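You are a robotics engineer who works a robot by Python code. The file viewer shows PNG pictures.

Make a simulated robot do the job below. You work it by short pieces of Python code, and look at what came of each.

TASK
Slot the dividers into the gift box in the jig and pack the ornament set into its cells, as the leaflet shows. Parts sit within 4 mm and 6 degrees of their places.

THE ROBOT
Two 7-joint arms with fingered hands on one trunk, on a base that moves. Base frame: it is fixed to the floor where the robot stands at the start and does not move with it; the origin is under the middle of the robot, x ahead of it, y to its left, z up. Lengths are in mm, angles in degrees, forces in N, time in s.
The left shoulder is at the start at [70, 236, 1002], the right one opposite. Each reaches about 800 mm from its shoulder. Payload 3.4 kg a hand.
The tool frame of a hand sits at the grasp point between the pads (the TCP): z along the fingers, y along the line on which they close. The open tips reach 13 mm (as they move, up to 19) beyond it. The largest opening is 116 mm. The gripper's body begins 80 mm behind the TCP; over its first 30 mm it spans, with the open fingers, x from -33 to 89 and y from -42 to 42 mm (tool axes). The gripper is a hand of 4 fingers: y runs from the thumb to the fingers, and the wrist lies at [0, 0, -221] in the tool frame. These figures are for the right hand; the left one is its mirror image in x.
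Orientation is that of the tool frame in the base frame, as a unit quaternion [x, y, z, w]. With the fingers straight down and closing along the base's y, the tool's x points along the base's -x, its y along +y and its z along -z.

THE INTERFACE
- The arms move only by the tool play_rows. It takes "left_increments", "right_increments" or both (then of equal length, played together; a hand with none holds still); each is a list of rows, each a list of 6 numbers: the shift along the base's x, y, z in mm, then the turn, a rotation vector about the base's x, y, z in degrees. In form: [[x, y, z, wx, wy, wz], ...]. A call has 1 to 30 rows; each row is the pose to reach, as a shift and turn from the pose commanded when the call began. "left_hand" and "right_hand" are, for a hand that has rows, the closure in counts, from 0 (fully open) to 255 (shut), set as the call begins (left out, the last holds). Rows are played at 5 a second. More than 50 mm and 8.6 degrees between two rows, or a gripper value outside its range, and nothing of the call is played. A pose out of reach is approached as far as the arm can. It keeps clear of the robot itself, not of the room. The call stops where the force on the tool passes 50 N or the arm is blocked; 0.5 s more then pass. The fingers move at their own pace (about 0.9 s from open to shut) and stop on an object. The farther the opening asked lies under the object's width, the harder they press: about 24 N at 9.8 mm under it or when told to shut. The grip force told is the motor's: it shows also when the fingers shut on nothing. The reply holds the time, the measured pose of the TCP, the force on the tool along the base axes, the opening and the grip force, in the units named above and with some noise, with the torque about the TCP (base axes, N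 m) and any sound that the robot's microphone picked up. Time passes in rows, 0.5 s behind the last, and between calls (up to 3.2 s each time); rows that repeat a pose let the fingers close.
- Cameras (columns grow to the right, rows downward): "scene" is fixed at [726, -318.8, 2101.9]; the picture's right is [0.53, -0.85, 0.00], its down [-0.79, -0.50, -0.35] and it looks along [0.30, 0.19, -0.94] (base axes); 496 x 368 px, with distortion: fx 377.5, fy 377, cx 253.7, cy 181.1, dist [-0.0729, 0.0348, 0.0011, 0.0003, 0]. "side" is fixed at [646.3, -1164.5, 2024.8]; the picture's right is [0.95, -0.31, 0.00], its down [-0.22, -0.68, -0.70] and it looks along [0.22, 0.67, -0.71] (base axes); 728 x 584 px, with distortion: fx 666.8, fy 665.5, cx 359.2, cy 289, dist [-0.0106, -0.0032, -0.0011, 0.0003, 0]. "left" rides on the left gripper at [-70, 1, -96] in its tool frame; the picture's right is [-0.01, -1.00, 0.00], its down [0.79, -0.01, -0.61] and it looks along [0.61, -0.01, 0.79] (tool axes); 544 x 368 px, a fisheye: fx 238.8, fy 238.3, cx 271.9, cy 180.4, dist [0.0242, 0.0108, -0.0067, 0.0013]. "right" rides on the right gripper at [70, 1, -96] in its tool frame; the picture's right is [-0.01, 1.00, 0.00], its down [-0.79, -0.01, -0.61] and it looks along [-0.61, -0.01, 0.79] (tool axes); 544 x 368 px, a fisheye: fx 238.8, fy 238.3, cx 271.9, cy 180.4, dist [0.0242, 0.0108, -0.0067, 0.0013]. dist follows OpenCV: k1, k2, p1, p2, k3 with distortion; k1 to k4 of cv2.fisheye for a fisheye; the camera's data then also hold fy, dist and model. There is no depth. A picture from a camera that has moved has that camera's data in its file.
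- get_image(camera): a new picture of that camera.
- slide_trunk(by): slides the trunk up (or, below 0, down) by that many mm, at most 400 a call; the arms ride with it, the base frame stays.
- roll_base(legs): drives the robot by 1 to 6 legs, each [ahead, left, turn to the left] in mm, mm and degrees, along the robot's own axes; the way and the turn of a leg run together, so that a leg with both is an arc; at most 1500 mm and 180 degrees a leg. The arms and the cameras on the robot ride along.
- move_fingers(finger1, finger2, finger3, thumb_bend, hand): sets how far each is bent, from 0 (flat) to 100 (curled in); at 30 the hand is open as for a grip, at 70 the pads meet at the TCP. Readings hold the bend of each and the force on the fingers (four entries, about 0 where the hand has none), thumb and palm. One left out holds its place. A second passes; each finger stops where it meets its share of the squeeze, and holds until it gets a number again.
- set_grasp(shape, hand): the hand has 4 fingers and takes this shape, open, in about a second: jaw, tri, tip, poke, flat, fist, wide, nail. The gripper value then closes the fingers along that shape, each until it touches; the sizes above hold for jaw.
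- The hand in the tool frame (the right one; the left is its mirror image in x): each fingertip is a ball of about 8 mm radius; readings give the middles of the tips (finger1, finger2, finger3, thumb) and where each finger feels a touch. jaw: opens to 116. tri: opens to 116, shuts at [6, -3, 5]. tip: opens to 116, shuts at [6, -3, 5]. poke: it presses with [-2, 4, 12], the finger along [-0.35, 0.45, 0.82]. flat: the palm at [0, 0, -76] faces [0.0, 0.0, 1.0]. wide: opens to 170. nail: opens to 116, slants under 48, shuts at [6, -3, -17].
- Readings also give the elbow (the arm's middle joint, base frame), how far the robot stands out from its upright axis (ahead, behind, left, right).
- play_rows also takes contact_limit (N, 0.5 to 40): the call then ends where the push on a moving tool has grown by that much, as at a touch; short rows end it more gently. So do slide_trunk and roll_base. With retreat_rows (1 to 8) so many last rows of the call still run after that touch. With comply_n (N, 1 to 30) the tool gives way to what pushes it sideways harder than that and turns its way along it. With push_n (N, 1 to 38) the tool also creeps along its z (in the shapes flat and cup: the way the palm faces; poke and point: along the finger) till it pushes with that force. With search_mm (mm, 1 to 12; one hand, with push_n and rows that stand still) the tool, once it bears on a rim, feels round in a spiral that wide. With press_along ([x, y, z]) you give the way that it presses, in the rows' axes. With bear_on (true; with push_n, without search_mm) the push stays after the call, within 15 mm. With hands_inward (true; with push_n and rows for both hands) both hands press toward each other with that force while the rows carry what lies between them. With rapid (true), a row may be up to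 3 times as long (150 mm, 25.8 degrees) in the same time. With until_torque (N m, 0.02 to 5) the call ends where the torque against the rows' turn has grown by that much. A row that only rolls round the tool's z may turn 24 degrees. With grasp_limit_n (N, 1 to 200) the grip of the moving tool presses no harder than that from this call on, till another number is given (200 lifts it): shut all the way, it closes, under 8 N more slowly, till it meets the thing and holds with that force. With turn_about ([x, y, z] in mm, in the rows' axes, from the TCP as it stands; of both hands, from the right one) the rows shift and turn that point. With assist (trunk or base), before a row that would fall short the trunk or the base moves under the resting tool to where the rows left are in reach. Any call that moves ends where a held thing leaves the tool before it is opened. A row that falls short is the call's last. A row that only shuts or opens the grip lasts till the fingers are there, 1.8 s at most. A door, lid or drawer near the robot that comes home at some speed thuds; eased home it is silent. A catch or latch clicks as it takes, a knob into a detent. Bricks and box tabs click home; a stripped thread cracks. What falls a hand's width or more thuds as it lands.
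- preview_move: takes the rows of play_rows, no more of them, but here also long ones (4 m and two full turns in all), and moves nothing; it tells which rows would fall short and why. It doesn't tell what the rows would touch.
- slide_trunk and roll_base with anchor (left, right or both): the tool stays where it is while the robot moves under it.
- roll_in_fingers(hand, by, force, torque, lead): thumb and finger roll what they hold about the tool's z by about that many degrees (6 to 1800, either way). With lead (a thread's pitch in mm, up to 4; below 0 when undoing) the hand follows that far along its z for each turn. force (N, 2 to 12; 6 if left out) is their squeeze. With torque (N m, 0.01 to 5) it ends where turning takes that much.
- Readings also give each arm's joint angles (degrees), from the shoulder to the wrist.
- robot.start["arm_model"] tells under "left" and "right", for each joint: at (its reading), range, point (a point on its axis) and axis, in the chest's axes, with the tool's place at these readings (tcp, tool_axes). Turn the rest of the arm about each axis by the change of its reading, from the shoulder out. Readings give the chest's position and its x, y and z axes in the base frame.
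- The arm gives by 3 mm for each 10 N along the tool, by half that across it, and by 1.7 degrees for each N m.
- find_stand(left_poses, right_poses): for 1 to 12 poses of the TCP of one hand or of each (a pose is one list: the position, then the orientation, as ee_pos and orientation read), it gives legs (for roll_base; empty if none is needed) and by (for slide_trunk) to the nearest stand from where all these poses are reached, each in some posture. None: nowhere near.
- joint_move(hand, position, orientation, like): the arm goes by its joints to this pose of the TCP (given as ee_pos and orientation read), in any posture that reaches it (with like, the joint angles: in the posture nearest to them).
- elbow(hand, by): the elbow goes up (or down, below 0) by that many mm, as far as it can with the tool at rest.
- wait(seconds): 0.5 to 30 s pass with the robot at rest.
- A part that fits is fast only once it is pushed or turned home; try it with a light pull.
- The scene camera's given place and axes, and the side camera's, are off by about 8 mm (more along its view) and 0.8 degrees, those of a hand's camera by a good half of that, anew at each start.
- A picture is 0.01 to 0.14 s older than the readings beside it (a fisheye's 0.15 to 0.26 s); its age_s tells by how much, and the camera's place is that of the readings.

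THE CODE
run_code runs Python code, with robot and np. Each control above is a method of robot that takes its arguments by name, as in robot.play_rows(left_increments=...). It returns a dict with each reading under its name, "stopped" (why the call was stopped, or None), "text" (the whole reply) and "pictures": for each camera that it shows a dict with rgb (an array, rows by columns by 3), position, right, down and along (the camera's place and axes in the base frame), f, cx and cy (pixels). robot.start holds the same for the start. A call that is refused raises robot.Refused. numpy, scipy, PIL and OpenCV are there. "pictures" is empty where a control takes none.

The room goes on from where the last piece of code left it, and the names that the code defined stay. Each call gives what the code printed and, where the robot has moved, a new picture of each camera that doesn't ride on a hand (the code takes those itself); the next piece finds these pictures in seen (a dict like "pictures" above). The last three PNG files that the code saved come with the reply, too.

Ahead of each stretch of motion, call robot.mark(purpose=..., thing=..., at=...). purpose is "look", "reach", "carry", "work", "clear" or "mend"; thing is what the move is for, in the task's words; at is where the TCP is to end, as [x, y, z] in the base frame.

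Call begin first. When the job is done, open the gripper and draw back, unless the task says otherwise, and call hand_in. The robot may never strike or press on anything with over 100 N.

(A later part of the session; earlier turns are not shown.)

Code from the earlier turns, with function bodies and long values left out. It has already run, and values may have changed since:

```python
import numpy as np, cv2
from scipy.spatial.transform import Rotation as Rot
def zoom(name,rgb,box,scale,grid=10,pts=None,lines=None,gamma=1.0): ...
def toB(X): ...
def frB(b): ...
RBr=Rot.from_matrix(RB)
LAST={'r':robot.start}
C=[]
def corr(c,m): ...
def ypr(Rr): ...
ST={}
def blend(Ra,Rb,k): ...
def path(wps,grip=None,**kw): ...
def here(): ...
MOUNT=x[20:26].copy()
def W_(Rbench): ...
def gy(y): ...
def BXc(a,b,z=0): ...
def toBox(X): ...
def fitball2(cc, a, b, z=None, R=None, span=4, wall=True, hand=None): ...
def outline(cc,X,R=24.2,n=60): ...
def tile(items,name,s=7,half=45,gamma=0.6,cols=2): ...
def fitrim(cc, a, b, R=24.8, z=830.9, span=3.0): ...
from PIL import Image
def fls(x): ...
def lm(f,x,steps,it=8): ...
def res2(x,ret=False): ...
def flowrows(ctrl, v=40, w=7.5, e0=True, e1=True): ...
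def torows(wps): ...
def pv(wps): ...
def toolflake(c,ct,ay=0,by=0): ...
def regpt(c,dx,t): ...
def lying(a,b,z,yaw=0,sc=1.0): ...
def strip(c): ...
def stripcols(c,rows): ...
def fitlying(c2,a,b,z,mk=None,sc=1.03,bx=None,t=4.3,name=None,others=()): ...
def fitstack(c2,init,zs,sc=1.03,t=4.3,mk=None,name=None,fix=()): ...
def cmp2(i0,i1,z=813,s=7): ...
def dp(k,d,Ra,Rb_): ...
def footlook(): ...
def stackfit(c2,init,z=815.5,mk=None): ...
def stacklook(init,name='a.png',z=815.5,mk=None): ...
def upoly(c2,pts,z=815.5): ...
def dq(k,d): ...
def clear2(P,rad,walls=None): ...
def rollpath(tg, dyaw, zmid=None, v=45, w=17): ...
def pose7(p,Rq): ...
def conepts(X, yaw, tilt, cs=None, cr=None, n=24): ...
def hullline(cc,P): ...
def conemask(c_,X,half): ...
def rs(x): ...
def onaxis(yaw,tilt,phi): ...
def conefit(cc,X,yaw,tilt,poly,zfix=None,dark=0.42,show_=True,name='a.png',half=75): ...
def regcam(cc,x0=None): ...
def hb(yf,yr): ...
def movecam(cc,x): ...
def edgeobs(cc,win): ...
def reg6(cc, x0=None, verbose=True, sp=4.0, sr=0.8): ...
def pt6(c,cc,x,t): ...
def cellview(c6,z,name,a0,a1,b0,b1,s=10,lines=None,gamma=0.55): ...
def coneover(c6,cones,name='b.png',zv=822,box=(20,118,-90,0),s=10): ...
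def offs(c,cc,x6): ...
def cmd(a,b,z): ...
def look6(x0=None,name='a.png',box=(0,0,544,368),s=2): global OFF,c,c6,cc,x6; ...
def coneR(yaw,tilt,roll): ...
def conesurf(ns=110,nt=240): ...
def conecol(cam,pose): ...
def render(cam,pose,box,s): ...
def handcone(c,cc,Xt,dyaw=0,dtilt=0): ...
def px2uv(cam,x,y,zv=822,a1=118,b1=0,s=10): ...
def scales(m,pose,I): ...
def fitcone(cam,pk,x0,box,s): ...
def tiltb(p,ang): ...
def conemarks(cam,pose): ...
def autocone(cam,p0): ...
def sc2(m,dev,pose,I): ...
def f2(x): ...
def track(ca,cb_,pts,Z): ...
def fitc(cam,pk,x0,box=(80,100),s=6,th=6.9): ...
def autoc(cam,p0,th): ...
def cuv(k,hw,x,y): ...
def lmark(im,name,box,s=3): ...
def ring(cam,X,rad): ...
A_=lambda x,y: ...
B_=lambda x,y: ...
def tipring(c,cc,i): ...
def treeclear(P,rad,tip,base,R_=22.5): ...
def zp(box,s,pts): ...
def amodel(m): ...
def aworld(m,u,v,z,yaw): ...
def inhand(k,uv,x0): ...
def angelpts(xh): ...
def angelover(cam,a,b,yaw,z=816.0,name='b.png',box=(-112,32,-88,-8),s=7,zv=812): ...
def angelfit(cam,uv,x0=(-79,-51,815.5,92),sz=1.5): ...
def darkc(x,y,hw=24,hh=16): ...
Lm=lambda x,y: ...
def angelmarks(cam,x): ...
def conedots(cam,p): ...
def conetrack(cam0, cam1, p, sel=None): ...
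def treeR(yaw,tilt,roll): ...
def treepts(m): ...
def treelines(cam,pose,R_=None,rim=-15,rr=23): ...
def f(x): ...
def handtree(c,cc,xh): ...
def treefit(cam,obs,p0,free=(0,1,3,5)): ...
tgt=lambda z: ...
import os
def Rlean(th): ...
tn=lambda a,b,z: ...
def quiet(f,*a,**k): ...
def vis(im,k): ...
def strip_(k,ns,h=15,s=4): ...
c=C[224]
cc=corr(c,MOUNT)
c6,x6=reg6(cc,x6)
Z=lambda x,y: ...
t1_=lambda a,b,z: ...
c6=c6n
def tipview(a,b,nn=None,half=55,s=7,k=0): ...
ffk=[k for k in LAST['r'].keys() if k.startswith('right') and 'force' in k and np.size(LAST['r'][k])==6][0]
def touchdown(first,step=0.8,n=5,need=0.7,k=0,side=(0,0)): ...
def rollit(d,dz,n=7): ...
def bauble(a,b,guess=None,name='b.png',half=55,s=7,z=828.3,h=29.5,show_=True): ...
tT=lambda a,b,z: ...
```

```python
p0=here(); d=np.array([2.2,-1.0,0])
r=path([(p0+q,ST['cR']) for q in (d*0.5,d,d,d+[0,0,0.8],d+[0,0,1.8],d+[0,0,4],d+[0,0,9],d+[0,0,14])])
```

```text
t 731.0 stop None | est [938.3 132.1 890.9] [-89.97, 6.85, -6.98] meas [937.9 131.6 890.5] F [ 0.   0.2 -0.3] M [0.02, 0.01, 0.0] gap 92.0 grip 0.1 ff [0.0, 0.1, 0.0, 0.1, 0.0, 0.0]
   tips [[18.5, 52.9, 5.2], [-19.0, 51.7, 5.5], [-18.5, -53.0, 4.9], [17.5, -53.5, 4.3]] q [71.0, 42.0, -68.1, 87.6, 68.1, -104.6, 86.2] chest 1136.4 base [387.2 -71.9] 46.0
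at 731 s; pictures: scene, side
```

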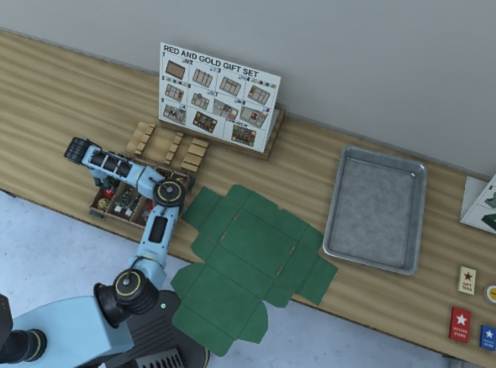

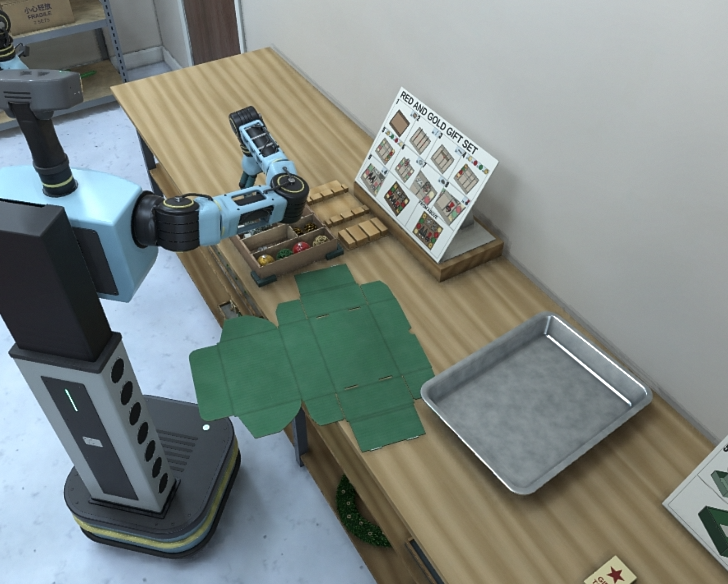

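```python
look6(); Xr_,nr=bauble(-26,112.3); Xg,ng=bauble(80,112.3,name='c.png'); fitball2(c6,25,113,z=827.6); fitball2(c6,-82,110.4,z=827.6);
```

```text
shot 236
   reg6 [1.18, 2.76, -3.55, -0.29, -0.05, 0.03] {'a-108': (19, -0.0), 'a28': (46, 0.3), 'a108': (52, -0.2), 'b-14': (34, -0.1), 'b81': (30, 0.1), 'b142': (30, 0.0)} rms 0.24
tcp [ 23.   94.  887.8] OFF [ 0.8  1.8 -3.7]
tips [[76.1, 112.5, 886.7], [75.0, 75.3, 891.0], [-29.1, 74.1, 879.0], [-29.7, 109.9, 875.0]]
   rim: in box [-25.8 111.7] R 25.0 inliers 77 of 78
   cap tilt toward u -2.4, toward v -0.6
   cap at [-27.  111.4 857.8] px [171.6 130. ] upright at [-24.8 111.9]
   rim: in box [ 80.  112.4] R 25.0 inliers 78 of 84
   cap tilt toward u 5.3, toward v -4.4
   cap at [ 82.7 110.2 857.6] px [358.7 120.7] upright at [ 77.6 114.3]
   ball [941.6 153.4 827.6] R 24.2 inliers 61 of 81
   in box [ 25. 113.] inliers 55 of 65 wanted 25 113
   ball [832.6 150.2 827.6] R 23.3 inliers 36 of 57
   in box [-82.5 110.7] inliers 34 of 52 wanted -82 110.4
at 731 s; pictures: a.png, b.png, c.png
```

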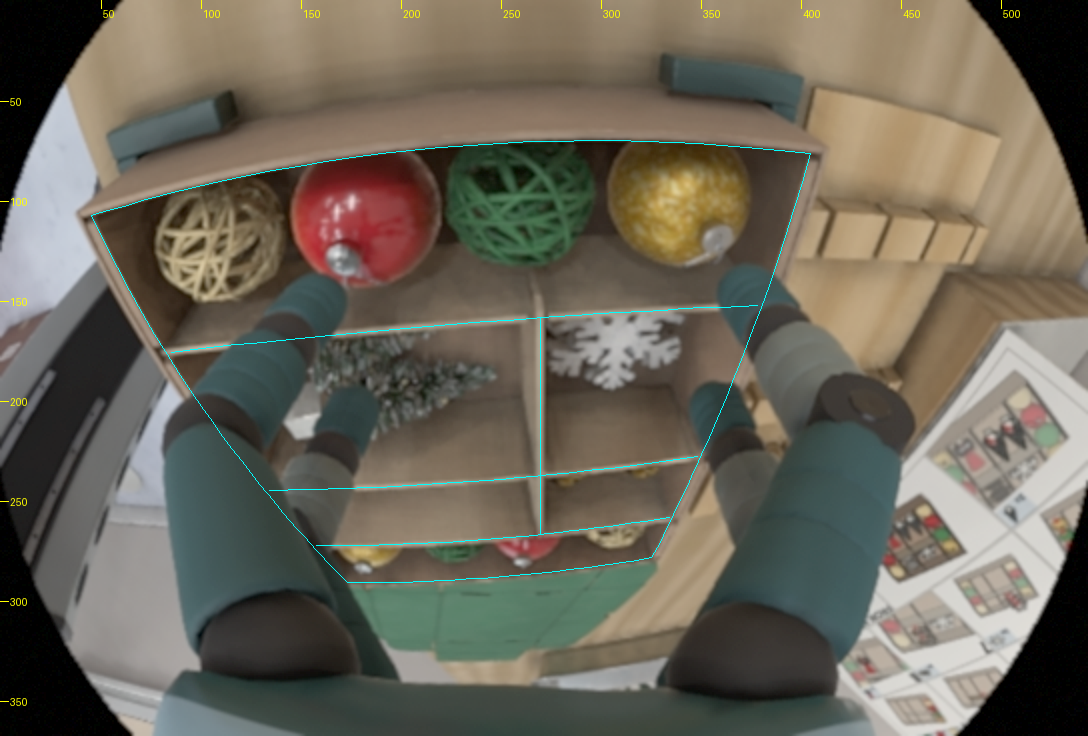

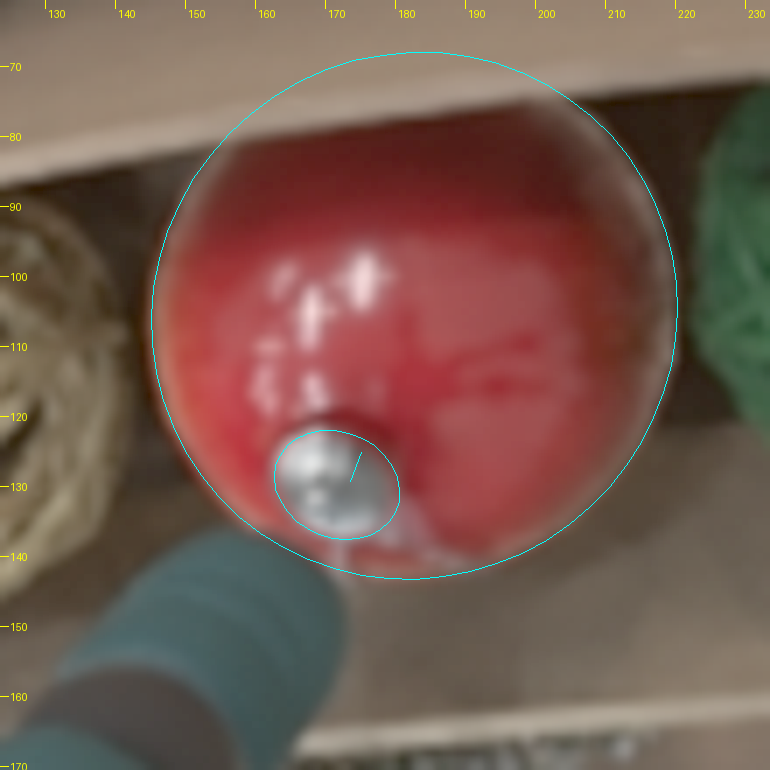

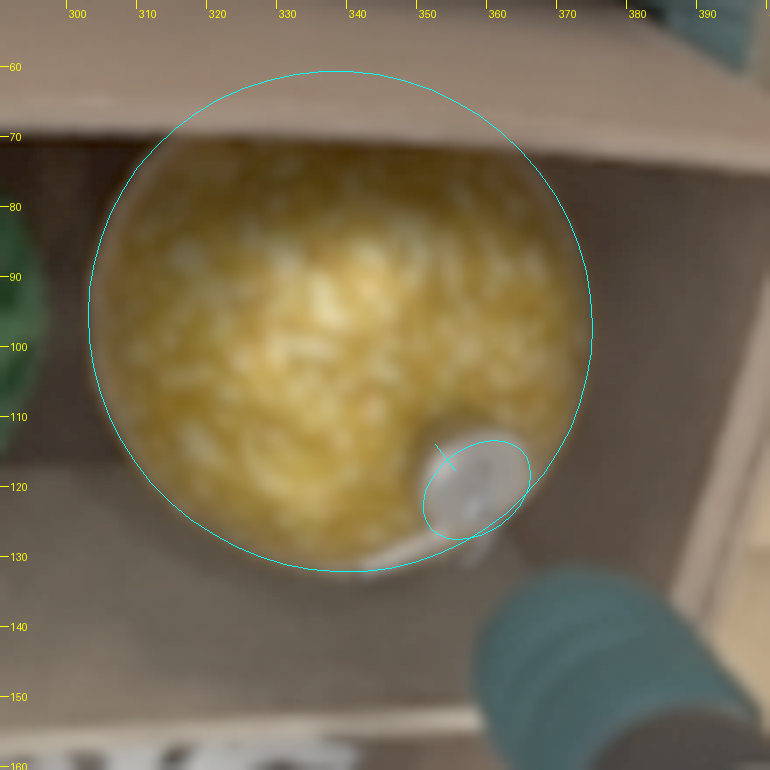

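```python
RK1=Rot.from_euler('x',-8,degrees=True)*Rlean(4.5); oK=np.array([18.6,0,4.7])
tK=lambda a,b,z: BXc(*(np.array([a,b,z])-np.array([1.0,1.8,-2.2])))-RK1.apply(oK)
p0=here(); R0=ST['cR']; R1=W_(RK1); hv=tK(82.6,110.6,860.5)
robot.mark(purpose='mend',thing='gold bauble',at=[float(v) for v in frB(tK(82.6,110.6,857))])
wps=flowrows([(p0+[30,0,2],blend(R0,R1,0.5)),(hv+[0,0,22],R1),(hv,R1)],v=15,w=4)
for p_,Rw in wps: print(np.round((RBr.inv()*Rw).apply(oK)+toBox(p_)+[1,1.8,-2.2]).tolist(),end=' ')
r=path(wps,grip=gy(19.5))
```

```text
[29.0, 112.0, 883.0] [40.0, 112.0, 883.0] [54.0, 112.0, 884.0] [69.0, 111.0, 883.0] [80.0, 111.0, 875.0] [82.0, 111.0, 865.0] [83.0, 111.0, 860.0] t 732.8 stop None | est [999.2 131.2 869.1] [-90.0, -4.44, -7.8] meas [999.5 131.  868.8] F [-0.6  0.2 -0.1] M [-0.0, 0.04, 0.0] gap 22.6 grip 0.2 ff [0.8, 0.0, 0.0, 0.1, 0.0, 0.1]
   tips [[18.4, 18.7, 4.4], [-18.8, 18.5, 4.2], [-18.8, -19.0, 4.2], [18.2, -19.8, 5.4]] q [73.3, 34.0, -66.5, 56.8, 71.6, -102.5, 65.9] chest 1136.4 base [387.2 -71.9] 46.0
at 733 s; pictures: scene, side
```

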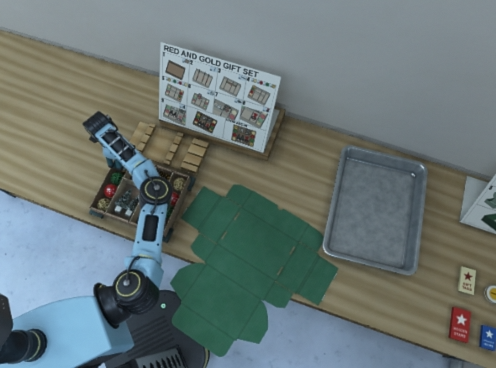

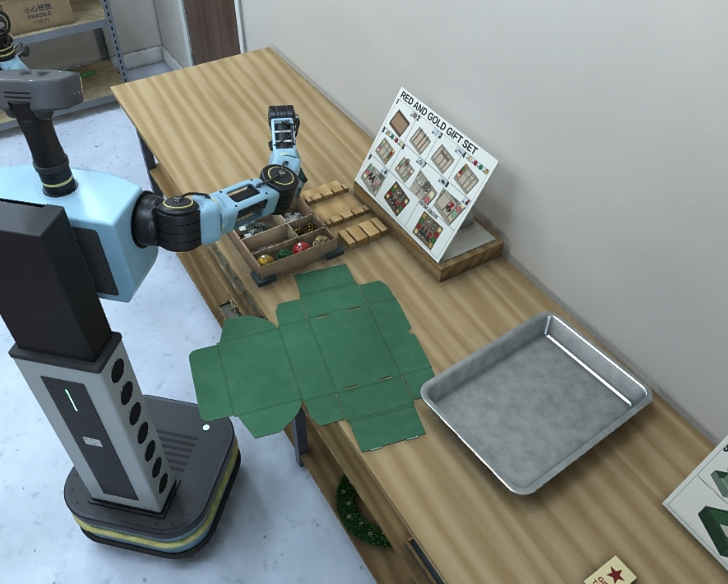

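```python
look6(); Xg,ng=bauble(80,112.3,half=60,s=6.5); print('mid',pt6(c,cc,x6,(c['tips'][0]+c['tips'][3])/2))
```

```text
shot 237
   reg6 [0.48, 4.27, -1.65, -0.46, -0.16, 0.27] {'a-108': (39, 0.2), 'a28': (37, -0.6), 'a108': (52, 0.1), 'b81': (31, -0.4), 'b142': (26, 0.3)} rms 0.36
tcp [ 83.7  94.2 868.2] OFF [ 1.5  3.3 -1.4]
tips [[102.0, 111.7, 859.8], [102.0, 74.9, 865.4], [64.6, 75.1, 868.1], [63.5, 111.6, 861.7]]
   rim: in box [ 83.1 108.2] R 25.2 inliers 34 of 38
   cap tilt toward u 13.0, toward v -14.3
   cap at [ 89.8 100.9 856.1] px [278.6 157.4] upright at [ 77.4 114.4]
mid [ 82.8 111.6 860.7]
at 734 s; pictures: a.png, b.png
```

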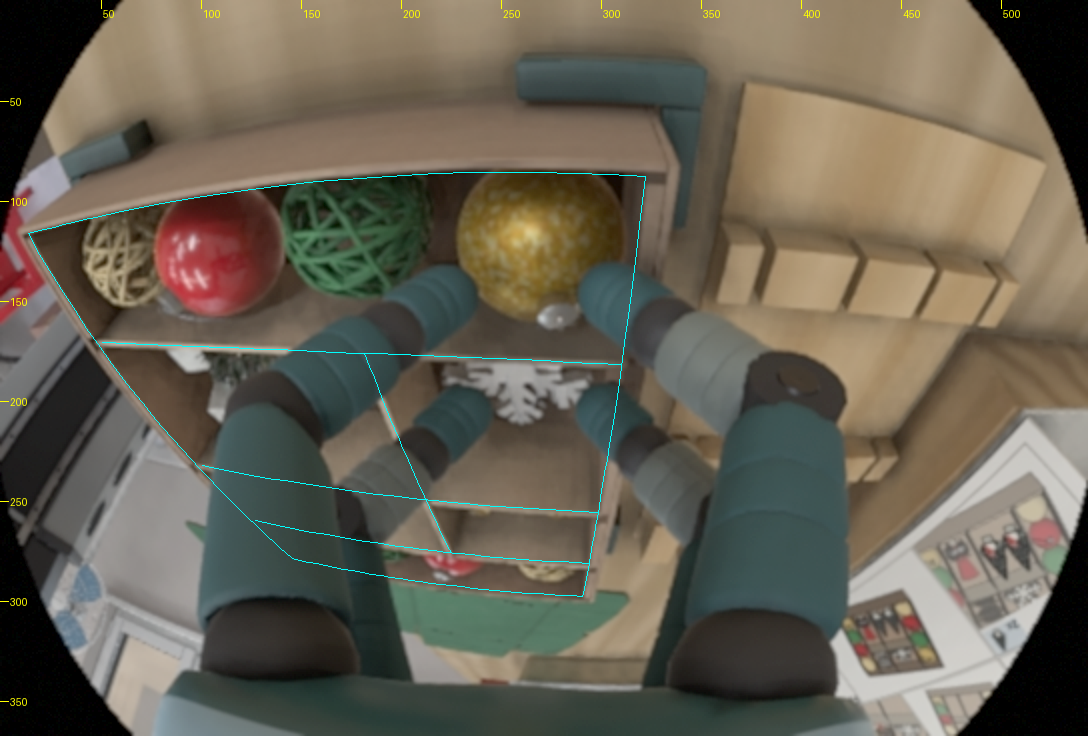

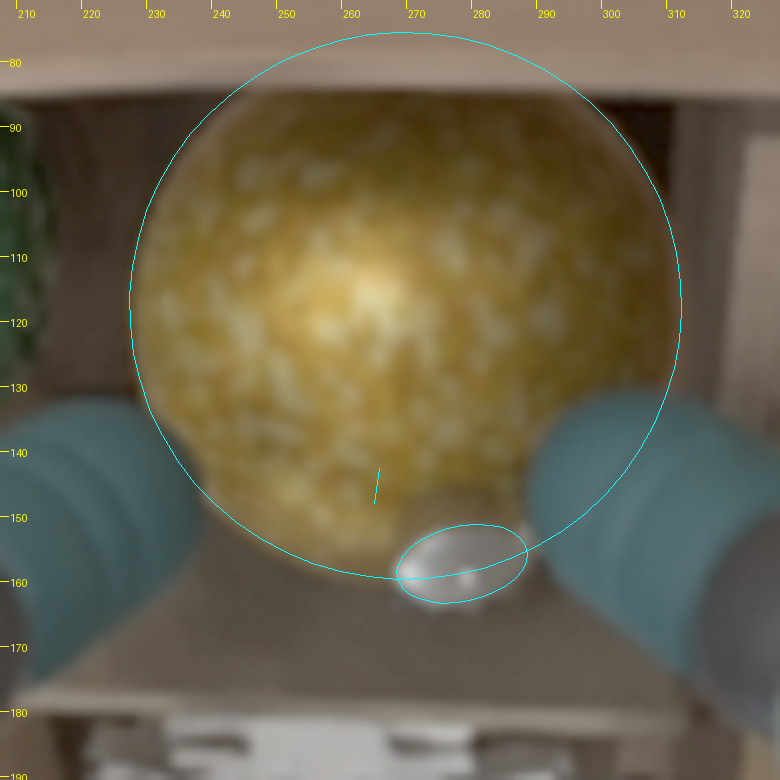

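```python
r=LAST['r']; print(r.get('right_touch'), r[ffk])
if r.get('right_touch') and r['right_touch'][0]: print('touch in box',pt6(c,cc,x6,r['right_touch'][0]))
c6n=c6
X,e=fitrim(c6,-31,109,z=828.3)
M=Image.new('RGB',(1200,600))
for j,i in enumerate((236,237)):
    c6_,x_=reg6(corr(C[i],MOUNT),x6,verbose=False); cellview(c6_,820,'_t.png',60,135,120,195,s=8,gamma=0.6); M.paste(Image.open('_t.png'),(600*j,0))
os.remove('_t.png'); M.save('a.png')
zoom('b.png',c['rgb'],(30,80,230,180),6,grid=10,gamma=0.6,lines=[outline(c6n,BXc(-25.8,111.7,828.3),25),outline(c6n,BXc(25,113,827.6),24.3),outline(c6n,BXc(-82.3,110.5,827.6),24.3)])
```

```text
[[21.3, 24.8, 9.1], None, None, None] [0.8, 0.0, 0.0, 0.1, 0.0, 0.1]
touch in box [107.7 113.8 854.3]
   rim: in box [-34.5 107.6] R 25.2 inliers 67 of 76
at 734 s; pictures: a.png, b.png
```

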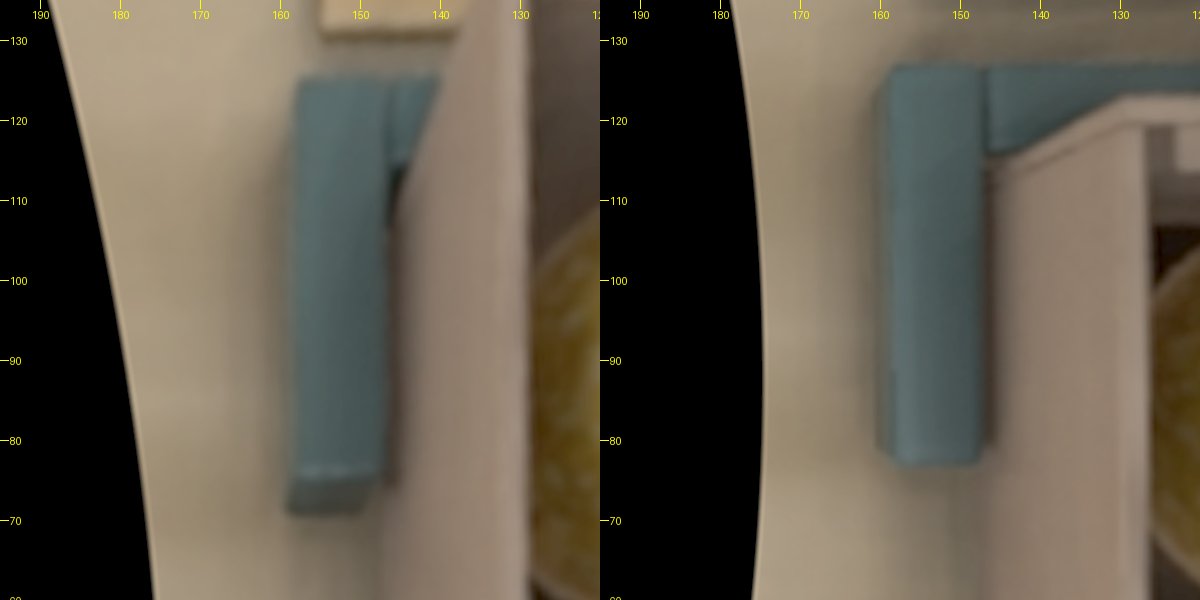

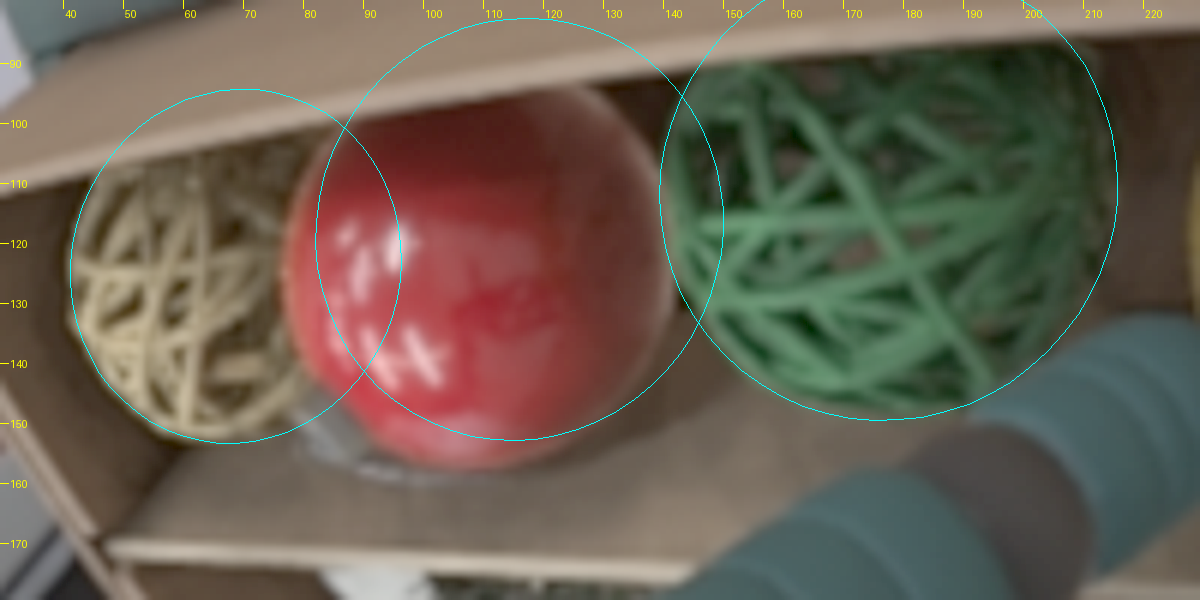

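```python
p0=here(); tip_now=pt6(c,cc,x6,c['tips'][0]); d=np.array([89.4,100.9,867.0])-tip_now; print(d)
robot.mark(purpose='mend',thing='gold bauble',at=[float(v) for v in frB(p0+d+[0,0,-4.7])])
r=path([(p0+q,ST['cR']) for q in ([-1,0,4],[-3,-1.5,9.5],[d[0]*0.7,d[1]*0.7,10.5],[d[0],d[1],9],d)])
```

```text
[-12.6 -10.8   7.2]
t 735.8 stop None | est [986.9 120.6 876.5] [-90.03, -4.36, -7.83] meas [987.1 120.5 876.4] F [-0.1 -0.7  0.1] M [0.01, 0.01, -0.01] gap 22.2 grip 0.0 ff [0.4, 0.0, 0.1, 0.0, 0.0, 0.1]
   tips [[18.5, 19.8, 5.3], [-18.8, 18.5, 4.2], [-18.8, -19.0, 4.2], [18.2, -19.8, 5.4]] q [71.7, 38.1, -65.2, 65.2, 72.7, -104.3, 69.9] chest 1136.4 base [387.2 -71.9] 46.0
at 736 s; pictures: scene, side
```

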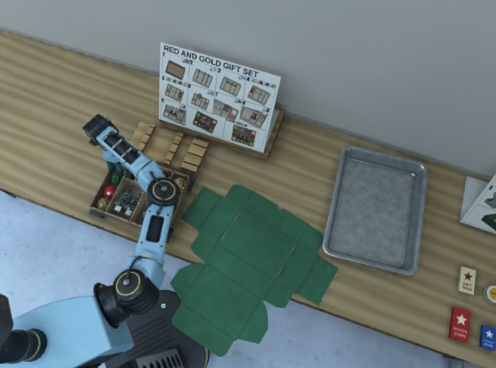

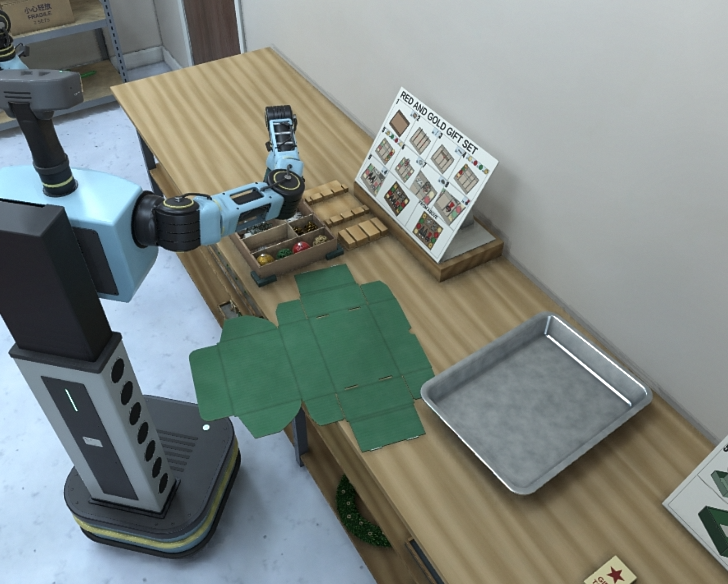

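```python
look6(); X=tipview(83,108,(77.7,113.6))
```

```text
shot 238
   reg6 [-0.23, 2.7, -0.21, -0.29, 0.04, 0.35] {'a-108': (42, 0.2), 'a28': (36, -0.2), 'a108': (43, 0.0), 'b-14': (14, -0.1), 'b81': (26, 0.0), 'b142': (28, 0.1)} rms 0.25
tcp [ 70.5  82.3 876.7] OFF [0.6 2.2 0.1]
tips [[89.7, 99.7, 867.4], [88.7, 63.0, 873.8], [51.3, 63.2, 876.7], [50.2, 99.6, 870.3]]
   rim: in box [ 83.4 107.7] R 25.0 inliers 76 of 77
   tilt by rolling [ 13.2 -13.5] tip over cap 2.5 off [-2.9  1.5  1.1]
at 736 s; pictures: a.png, b.png
```

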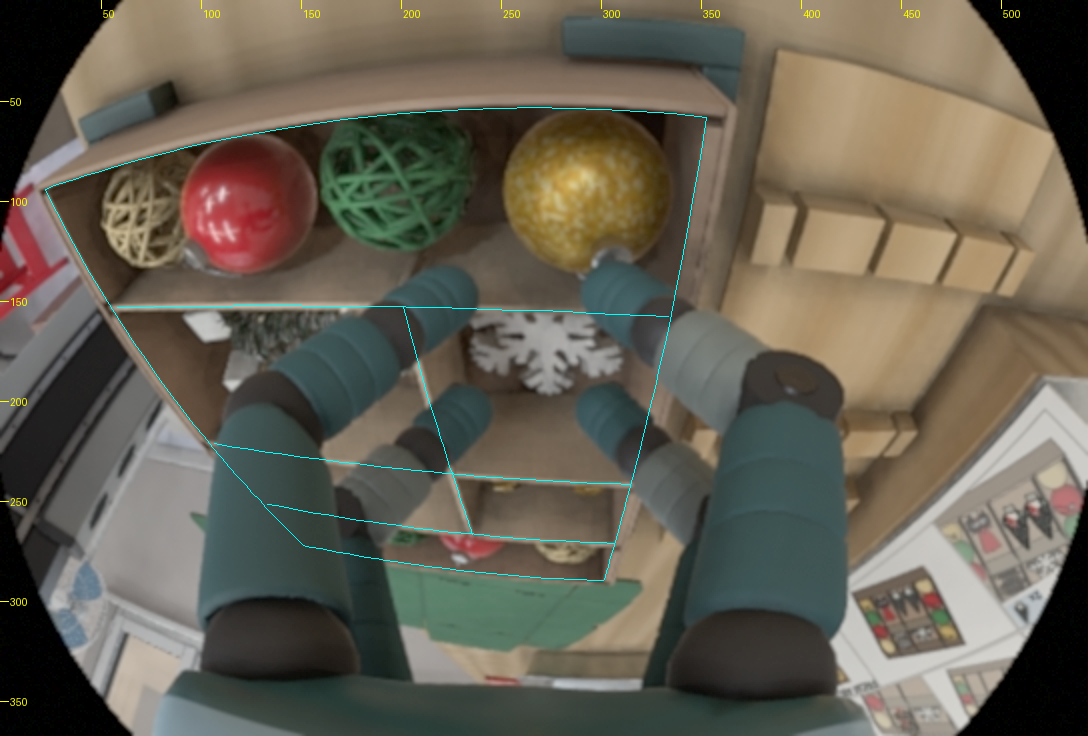

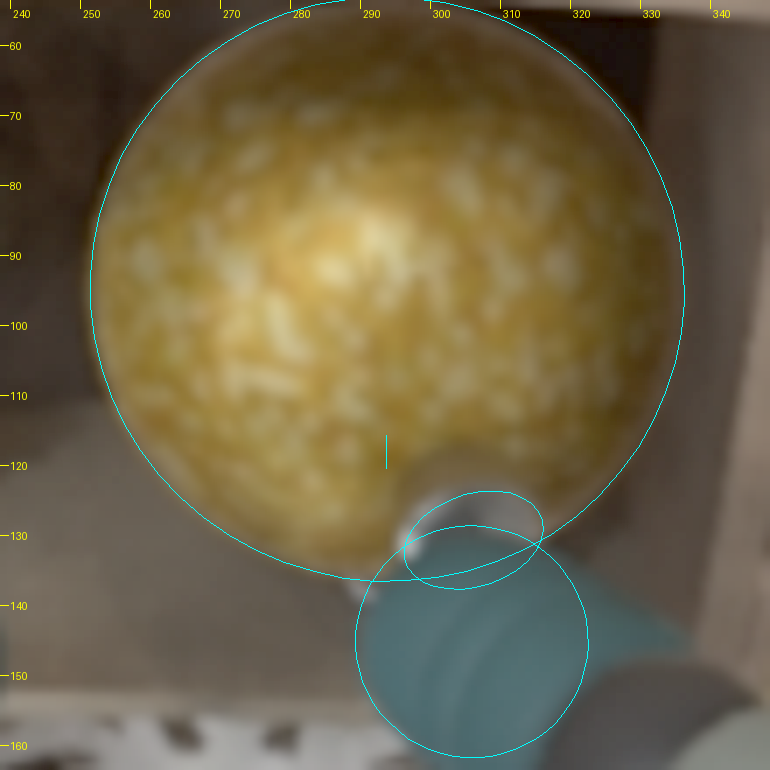

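```python
print(LAST['r'].get('right_touch'))
r=touchdown(4.6,step=0.9,n=4,side=(0.3,0.4))
```

```text
[[22.6, 21.6, 13.6], None, None, None]
874.4 [6.3 0.  0.1 0.  0.  0. ] [[23.1, 18.8, 12.8], None, None, None]
at 737 s; pictures: scene, side
```

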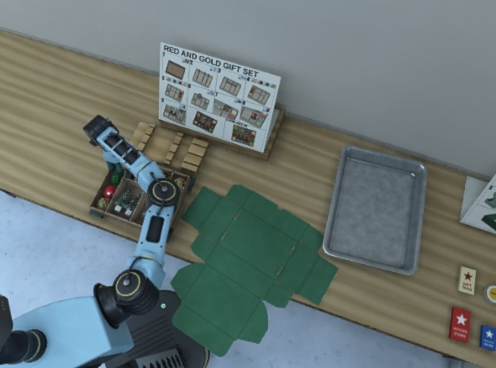

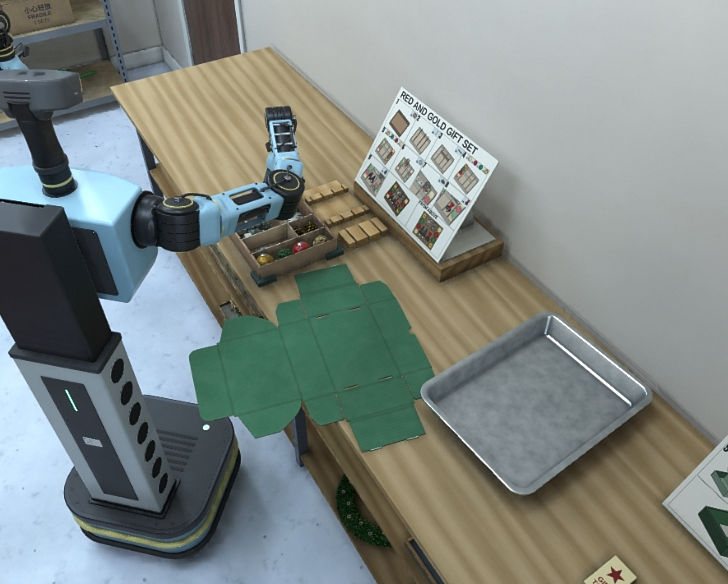

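```python
r=path([(here()+[0,0,3.4],ST['cR'])],quiet=True); print(np.round(r[ffk],1),r.get('right_touch'),toB(ST['p']))
```

```text
[3.1 0.  0.  0.  0.  0. ] [[23.0, 22.1, 13.8], None, None, None] [986.3 121.2 875.4]
at 737 s; pictures: scene, side
```

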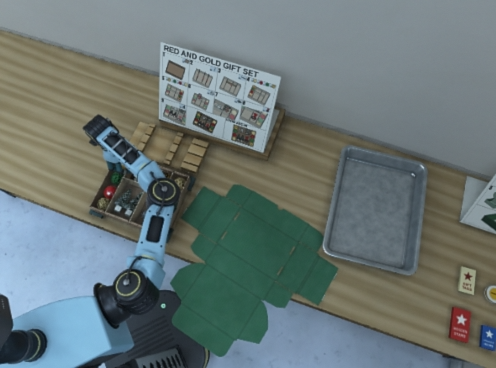

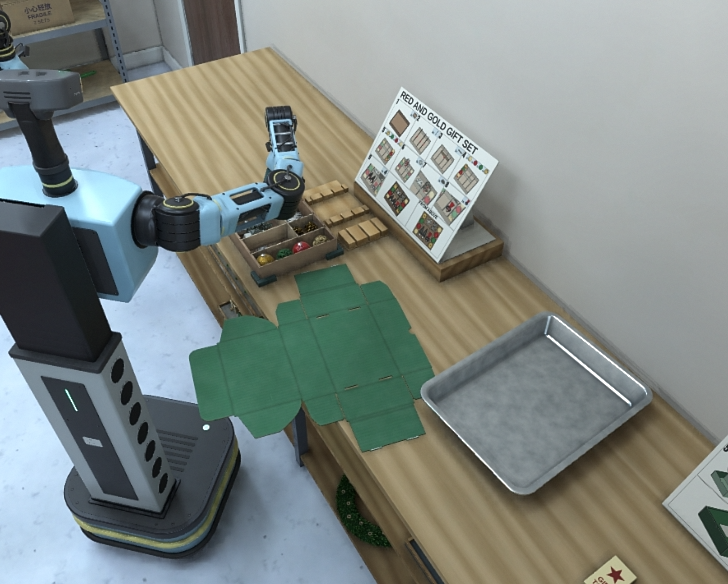

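```python
look6(); X=tipview(83,108,(77.7,113.6))
```

```text
shot 239
   reg6 [-0.18, 2.62, -1.87, -0.41, -0.02, 0.43] {'a-108': (42, 0.3), 'a28': (37, -0.2), 'a108': (40, -0.1), 'b-14': (17, -0.3), 'b81': (25, -0.0), 'b142': (26, 0.3)} rms 0.43
tcp [ 70.2  82.7 874.1] OFF [ 0.1  2.1 -1. ]
tips [[89.4, 100.8, 865.4], [88.4, 63.4, 871.3], [51.0, 63.6, 874.0], [49.9, 100.0, 867.7]]
   rim: in box [ 82.8 108.2] R 25.0 inliers 71 of 70
   tilt by rolling [ 11.7 -12.4] tip over cap 0.7 off [-1.2  0.8  0.4]
at 737 s; pictures: a.png, b.png
```

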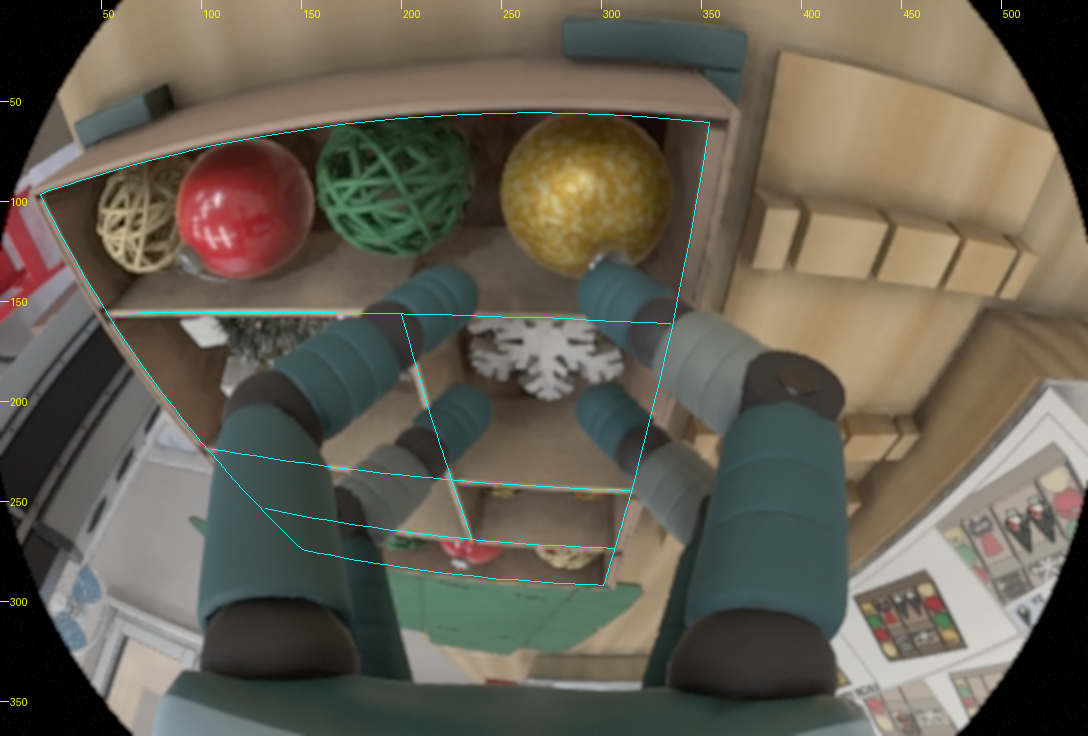

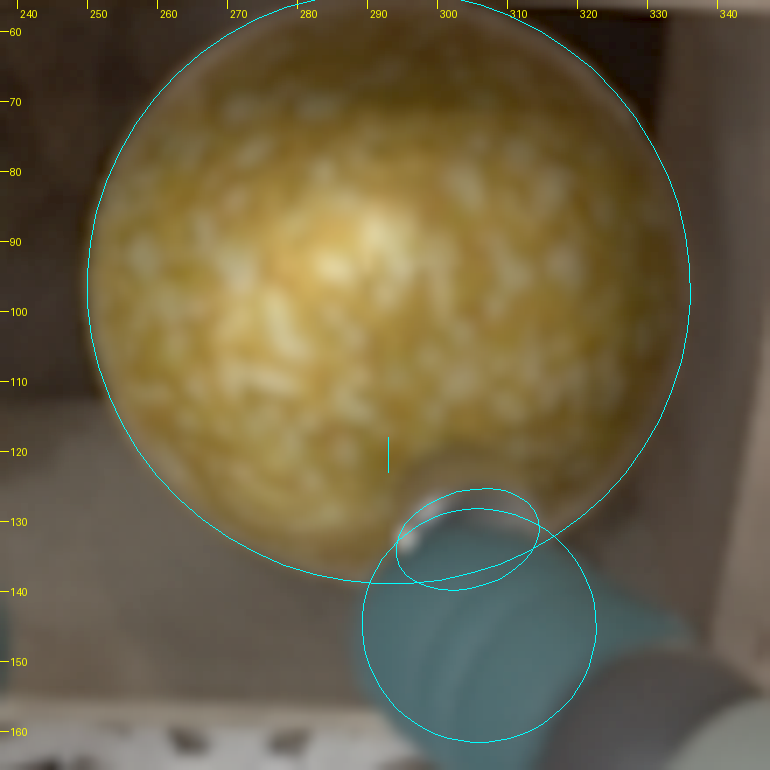

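```python
r=rollit((-10.6,11.0),2.3,n=7)
```

```text
[1.  0.  0.  0.  0.1 0.1] [[22.5, 21.7, 13.7], None, None, None] None
at 739 s; pictures: scene, side
```

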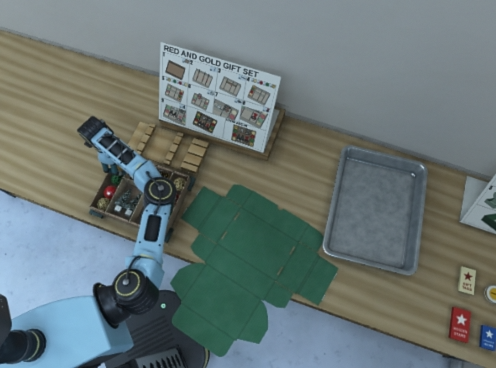

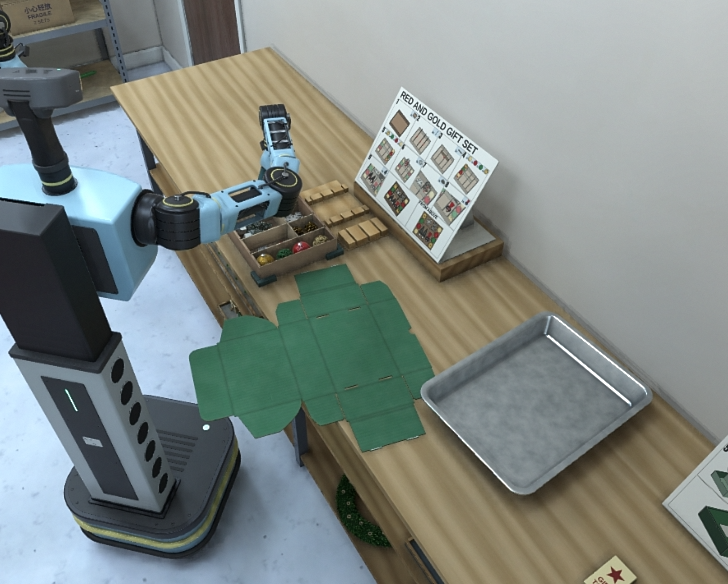

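```python
look6(); X=tipview(78,113.3,(77.7,113.6))
```

```text
shot 240
   reg6 [-1.59, 2.95, -2.52, -0.44, 0.04, 0.41] {'a-108': (35, 0.1), 'a28': (43, -0.3), 'a108': (42, 0.1), 'b-14': (2, -0.0), 'b81': (24, -0.2), 'b142': (30, 0.1)} rms 0.3
tcp [ 58.   94.7 876. ] OFF [-1.3  2.8 -1.7]
tips [[77.2, 112.8, 867.2], [76.2, 75.4, 873.1], [38.8, 75.6, 875.9], [37.7, 112.1, 869.5]]
   rim: in box [ 77.9 113.1] R 25.1 inliers 47 of 48
   tilt by rolling [ 0.5 -1.2] tip over cap 1.1 off [-1.1  0.5  0. ]
at 739 s; pictures: a.png, b.png
```

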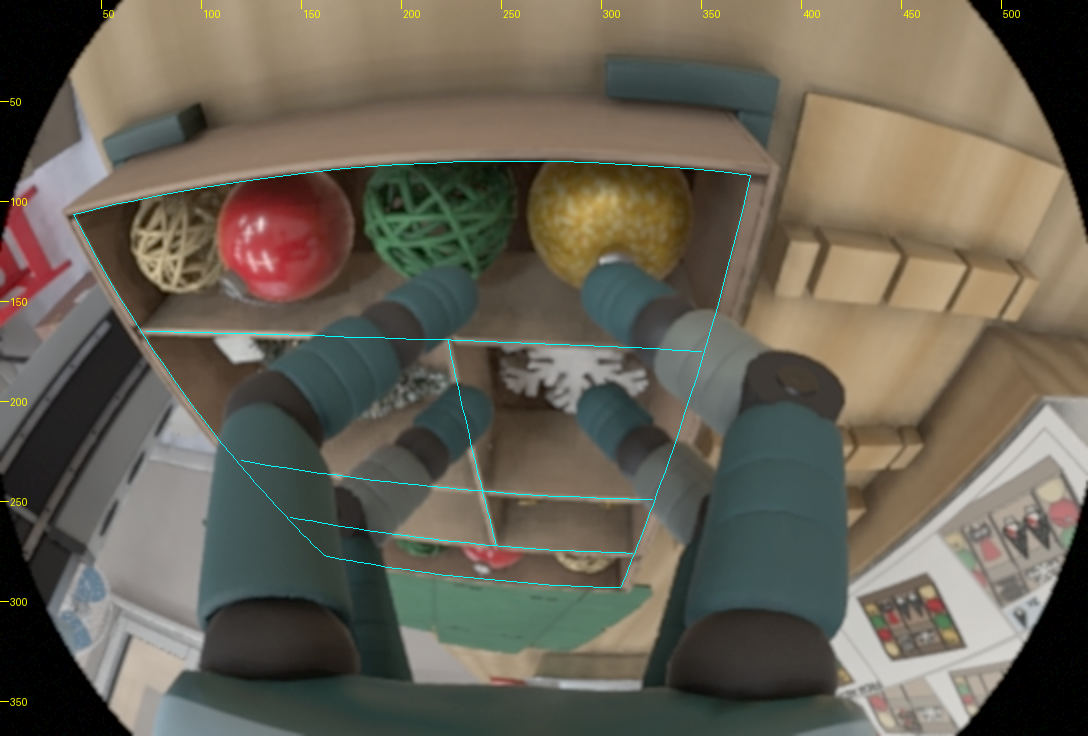

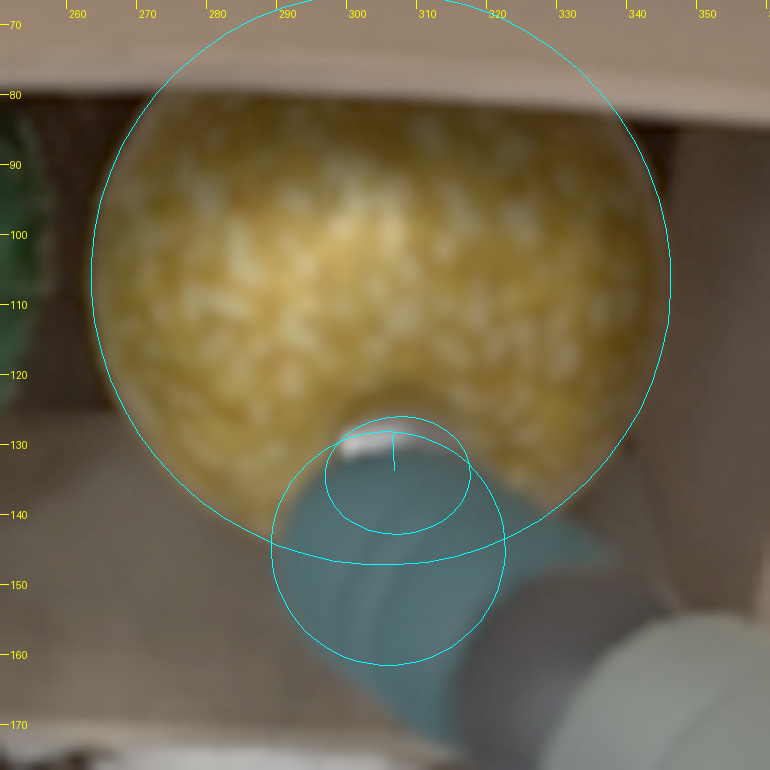

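```python
items=[]
for i in range(75,123):
    ci=C[i]; pb_=toBox(toB(ci['p']))
    if abs(pb_[0]+82)<25 and pb_[1]<-100 and pb_[2]<885 and ci['tips'][0][1]<30:
        cc_=corr(ci,MOUNT); c6_,x_=reg6(cc_,np.zeros(6),verbose=False)
        print(i,'y',ci['tips'][0][1],ci['tips'][3][1],'tips',pt6(ci,cc_,x_,ci['tips'][0]).round(1),pt6(ci,cc_,x_,ci['tips'][3]).round(1),ypr(ci['R']))
        items.append((c6_,BXc(-82,-112,850),[]))
tile(items[:9],'a.png',s=4,half=52,cols=3)
```

```text
90 y 12.8 -12.9 tips [-68.3 -94.1 859.3] [-94.  -95.9 859.9] [-90.04, -0.16, -0.12]
91 y 13.6 -12.3 tips [-69.3 -93.7 849.3] [-95.2 -93.5 848.9] [-90.06, -0.13, -0.11]
95 y 11.5 -12.3 tips [-70.3 -93.3 857.2] [-94.1 -94.  858. ] [-90.03, 0.05, -0.08]
96 y 11.5 -12.3 tips [-69.5 -89.9 847.9] [-93.3 -90.7 848.5] [-90.02, 0.01, -0.12]
104 y 11.7 -12.1 tips [-71.  -95.7 859.1] [-94.8 -95.  858. ] [-89.77, -0.2, 0.12]
105 y 11.7 -12.1 tips [-68.1 -92.1 860.9] [-91.9 -91.3 859.9] [-89.69, -0.4, 0.12]
106 y 11.7 -12.1 tips [-73.4 -94.4 853.4] [-97.2 -93.4 852.1] [-90.17, 0.22, -0.2]
107 y 11.7 -12.1 tips [-66.7 -91.6 850. ] [-90.5 -90.6 848.6] [-90.14, 0.15, -0.16]
109 y 22.1 -21.3 tips [ -52.8 -110.4  866.8] [ -96.1 -111.4  866.3] [-90.03, 0.29, -6.03]
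110 y 22.1 -21.3 tips [ -52.8 -110.4  866.8] [ -96.2 -111.3  866.3] [-90.03, 0.29, -6.03]
111 y 17.2 -17.6 tips [ -61.7 -116.5  860.4] [ -96.4 -116.7  857.7] [-90.07, 2.95, -6.11]
112 y 10.5 -11.9 tips [ -67.3 -115.8  859.3] [ -89.6 -115.8  857.6] [-90.09, 2.97, -6.13]
113 y 11.1 -11.9 tips [ -65.8 -116.3  856.2] [ -88.8 -116.5  855.3] [-90.11, 2.98, -6.12]
114 y 14.4 -15.7 tips [ -62.7 -115.3  857.9] [ -92.7 -116.7  855.7] [-90.07, 2.96, -6.11]
115 y 15.9 -15.7 tips [ -63.  -118.7  856.8] [ -94.5 -119.7  854.5] [-89.64, 2.89, -5.75]
116 y 11.9 -9.8 tips [ -67.2 -119.9  856.9] [ -88.8 -120.4  855.7] [-89.64, 2.85, -5.74]
117 y 11.9 -9.1 tips [ -66.3 -119.6  858.3] [ -87.3 -119.1  856.9] [-90.03, 3.09, -5.97]
118 y 11.9 -9.1 tips [ -70.2 -114.6  860.2] [ -91.2 -114.1  860.3] [-89.2, -0.68, -19.09]
119 y 11.9 -9.1 tips [ -69.8 -113.3  858.9] [ -90.8 -112.9  858.9] [-89.28, -0.68, -19.1]
120 y 22.0 -20.9 tips [ -61.  -113.1  864.1] [-103.9 -112.7  866.3] [-89.05, -1.15, -18.84]
at 739 s; pictures: a.png
```

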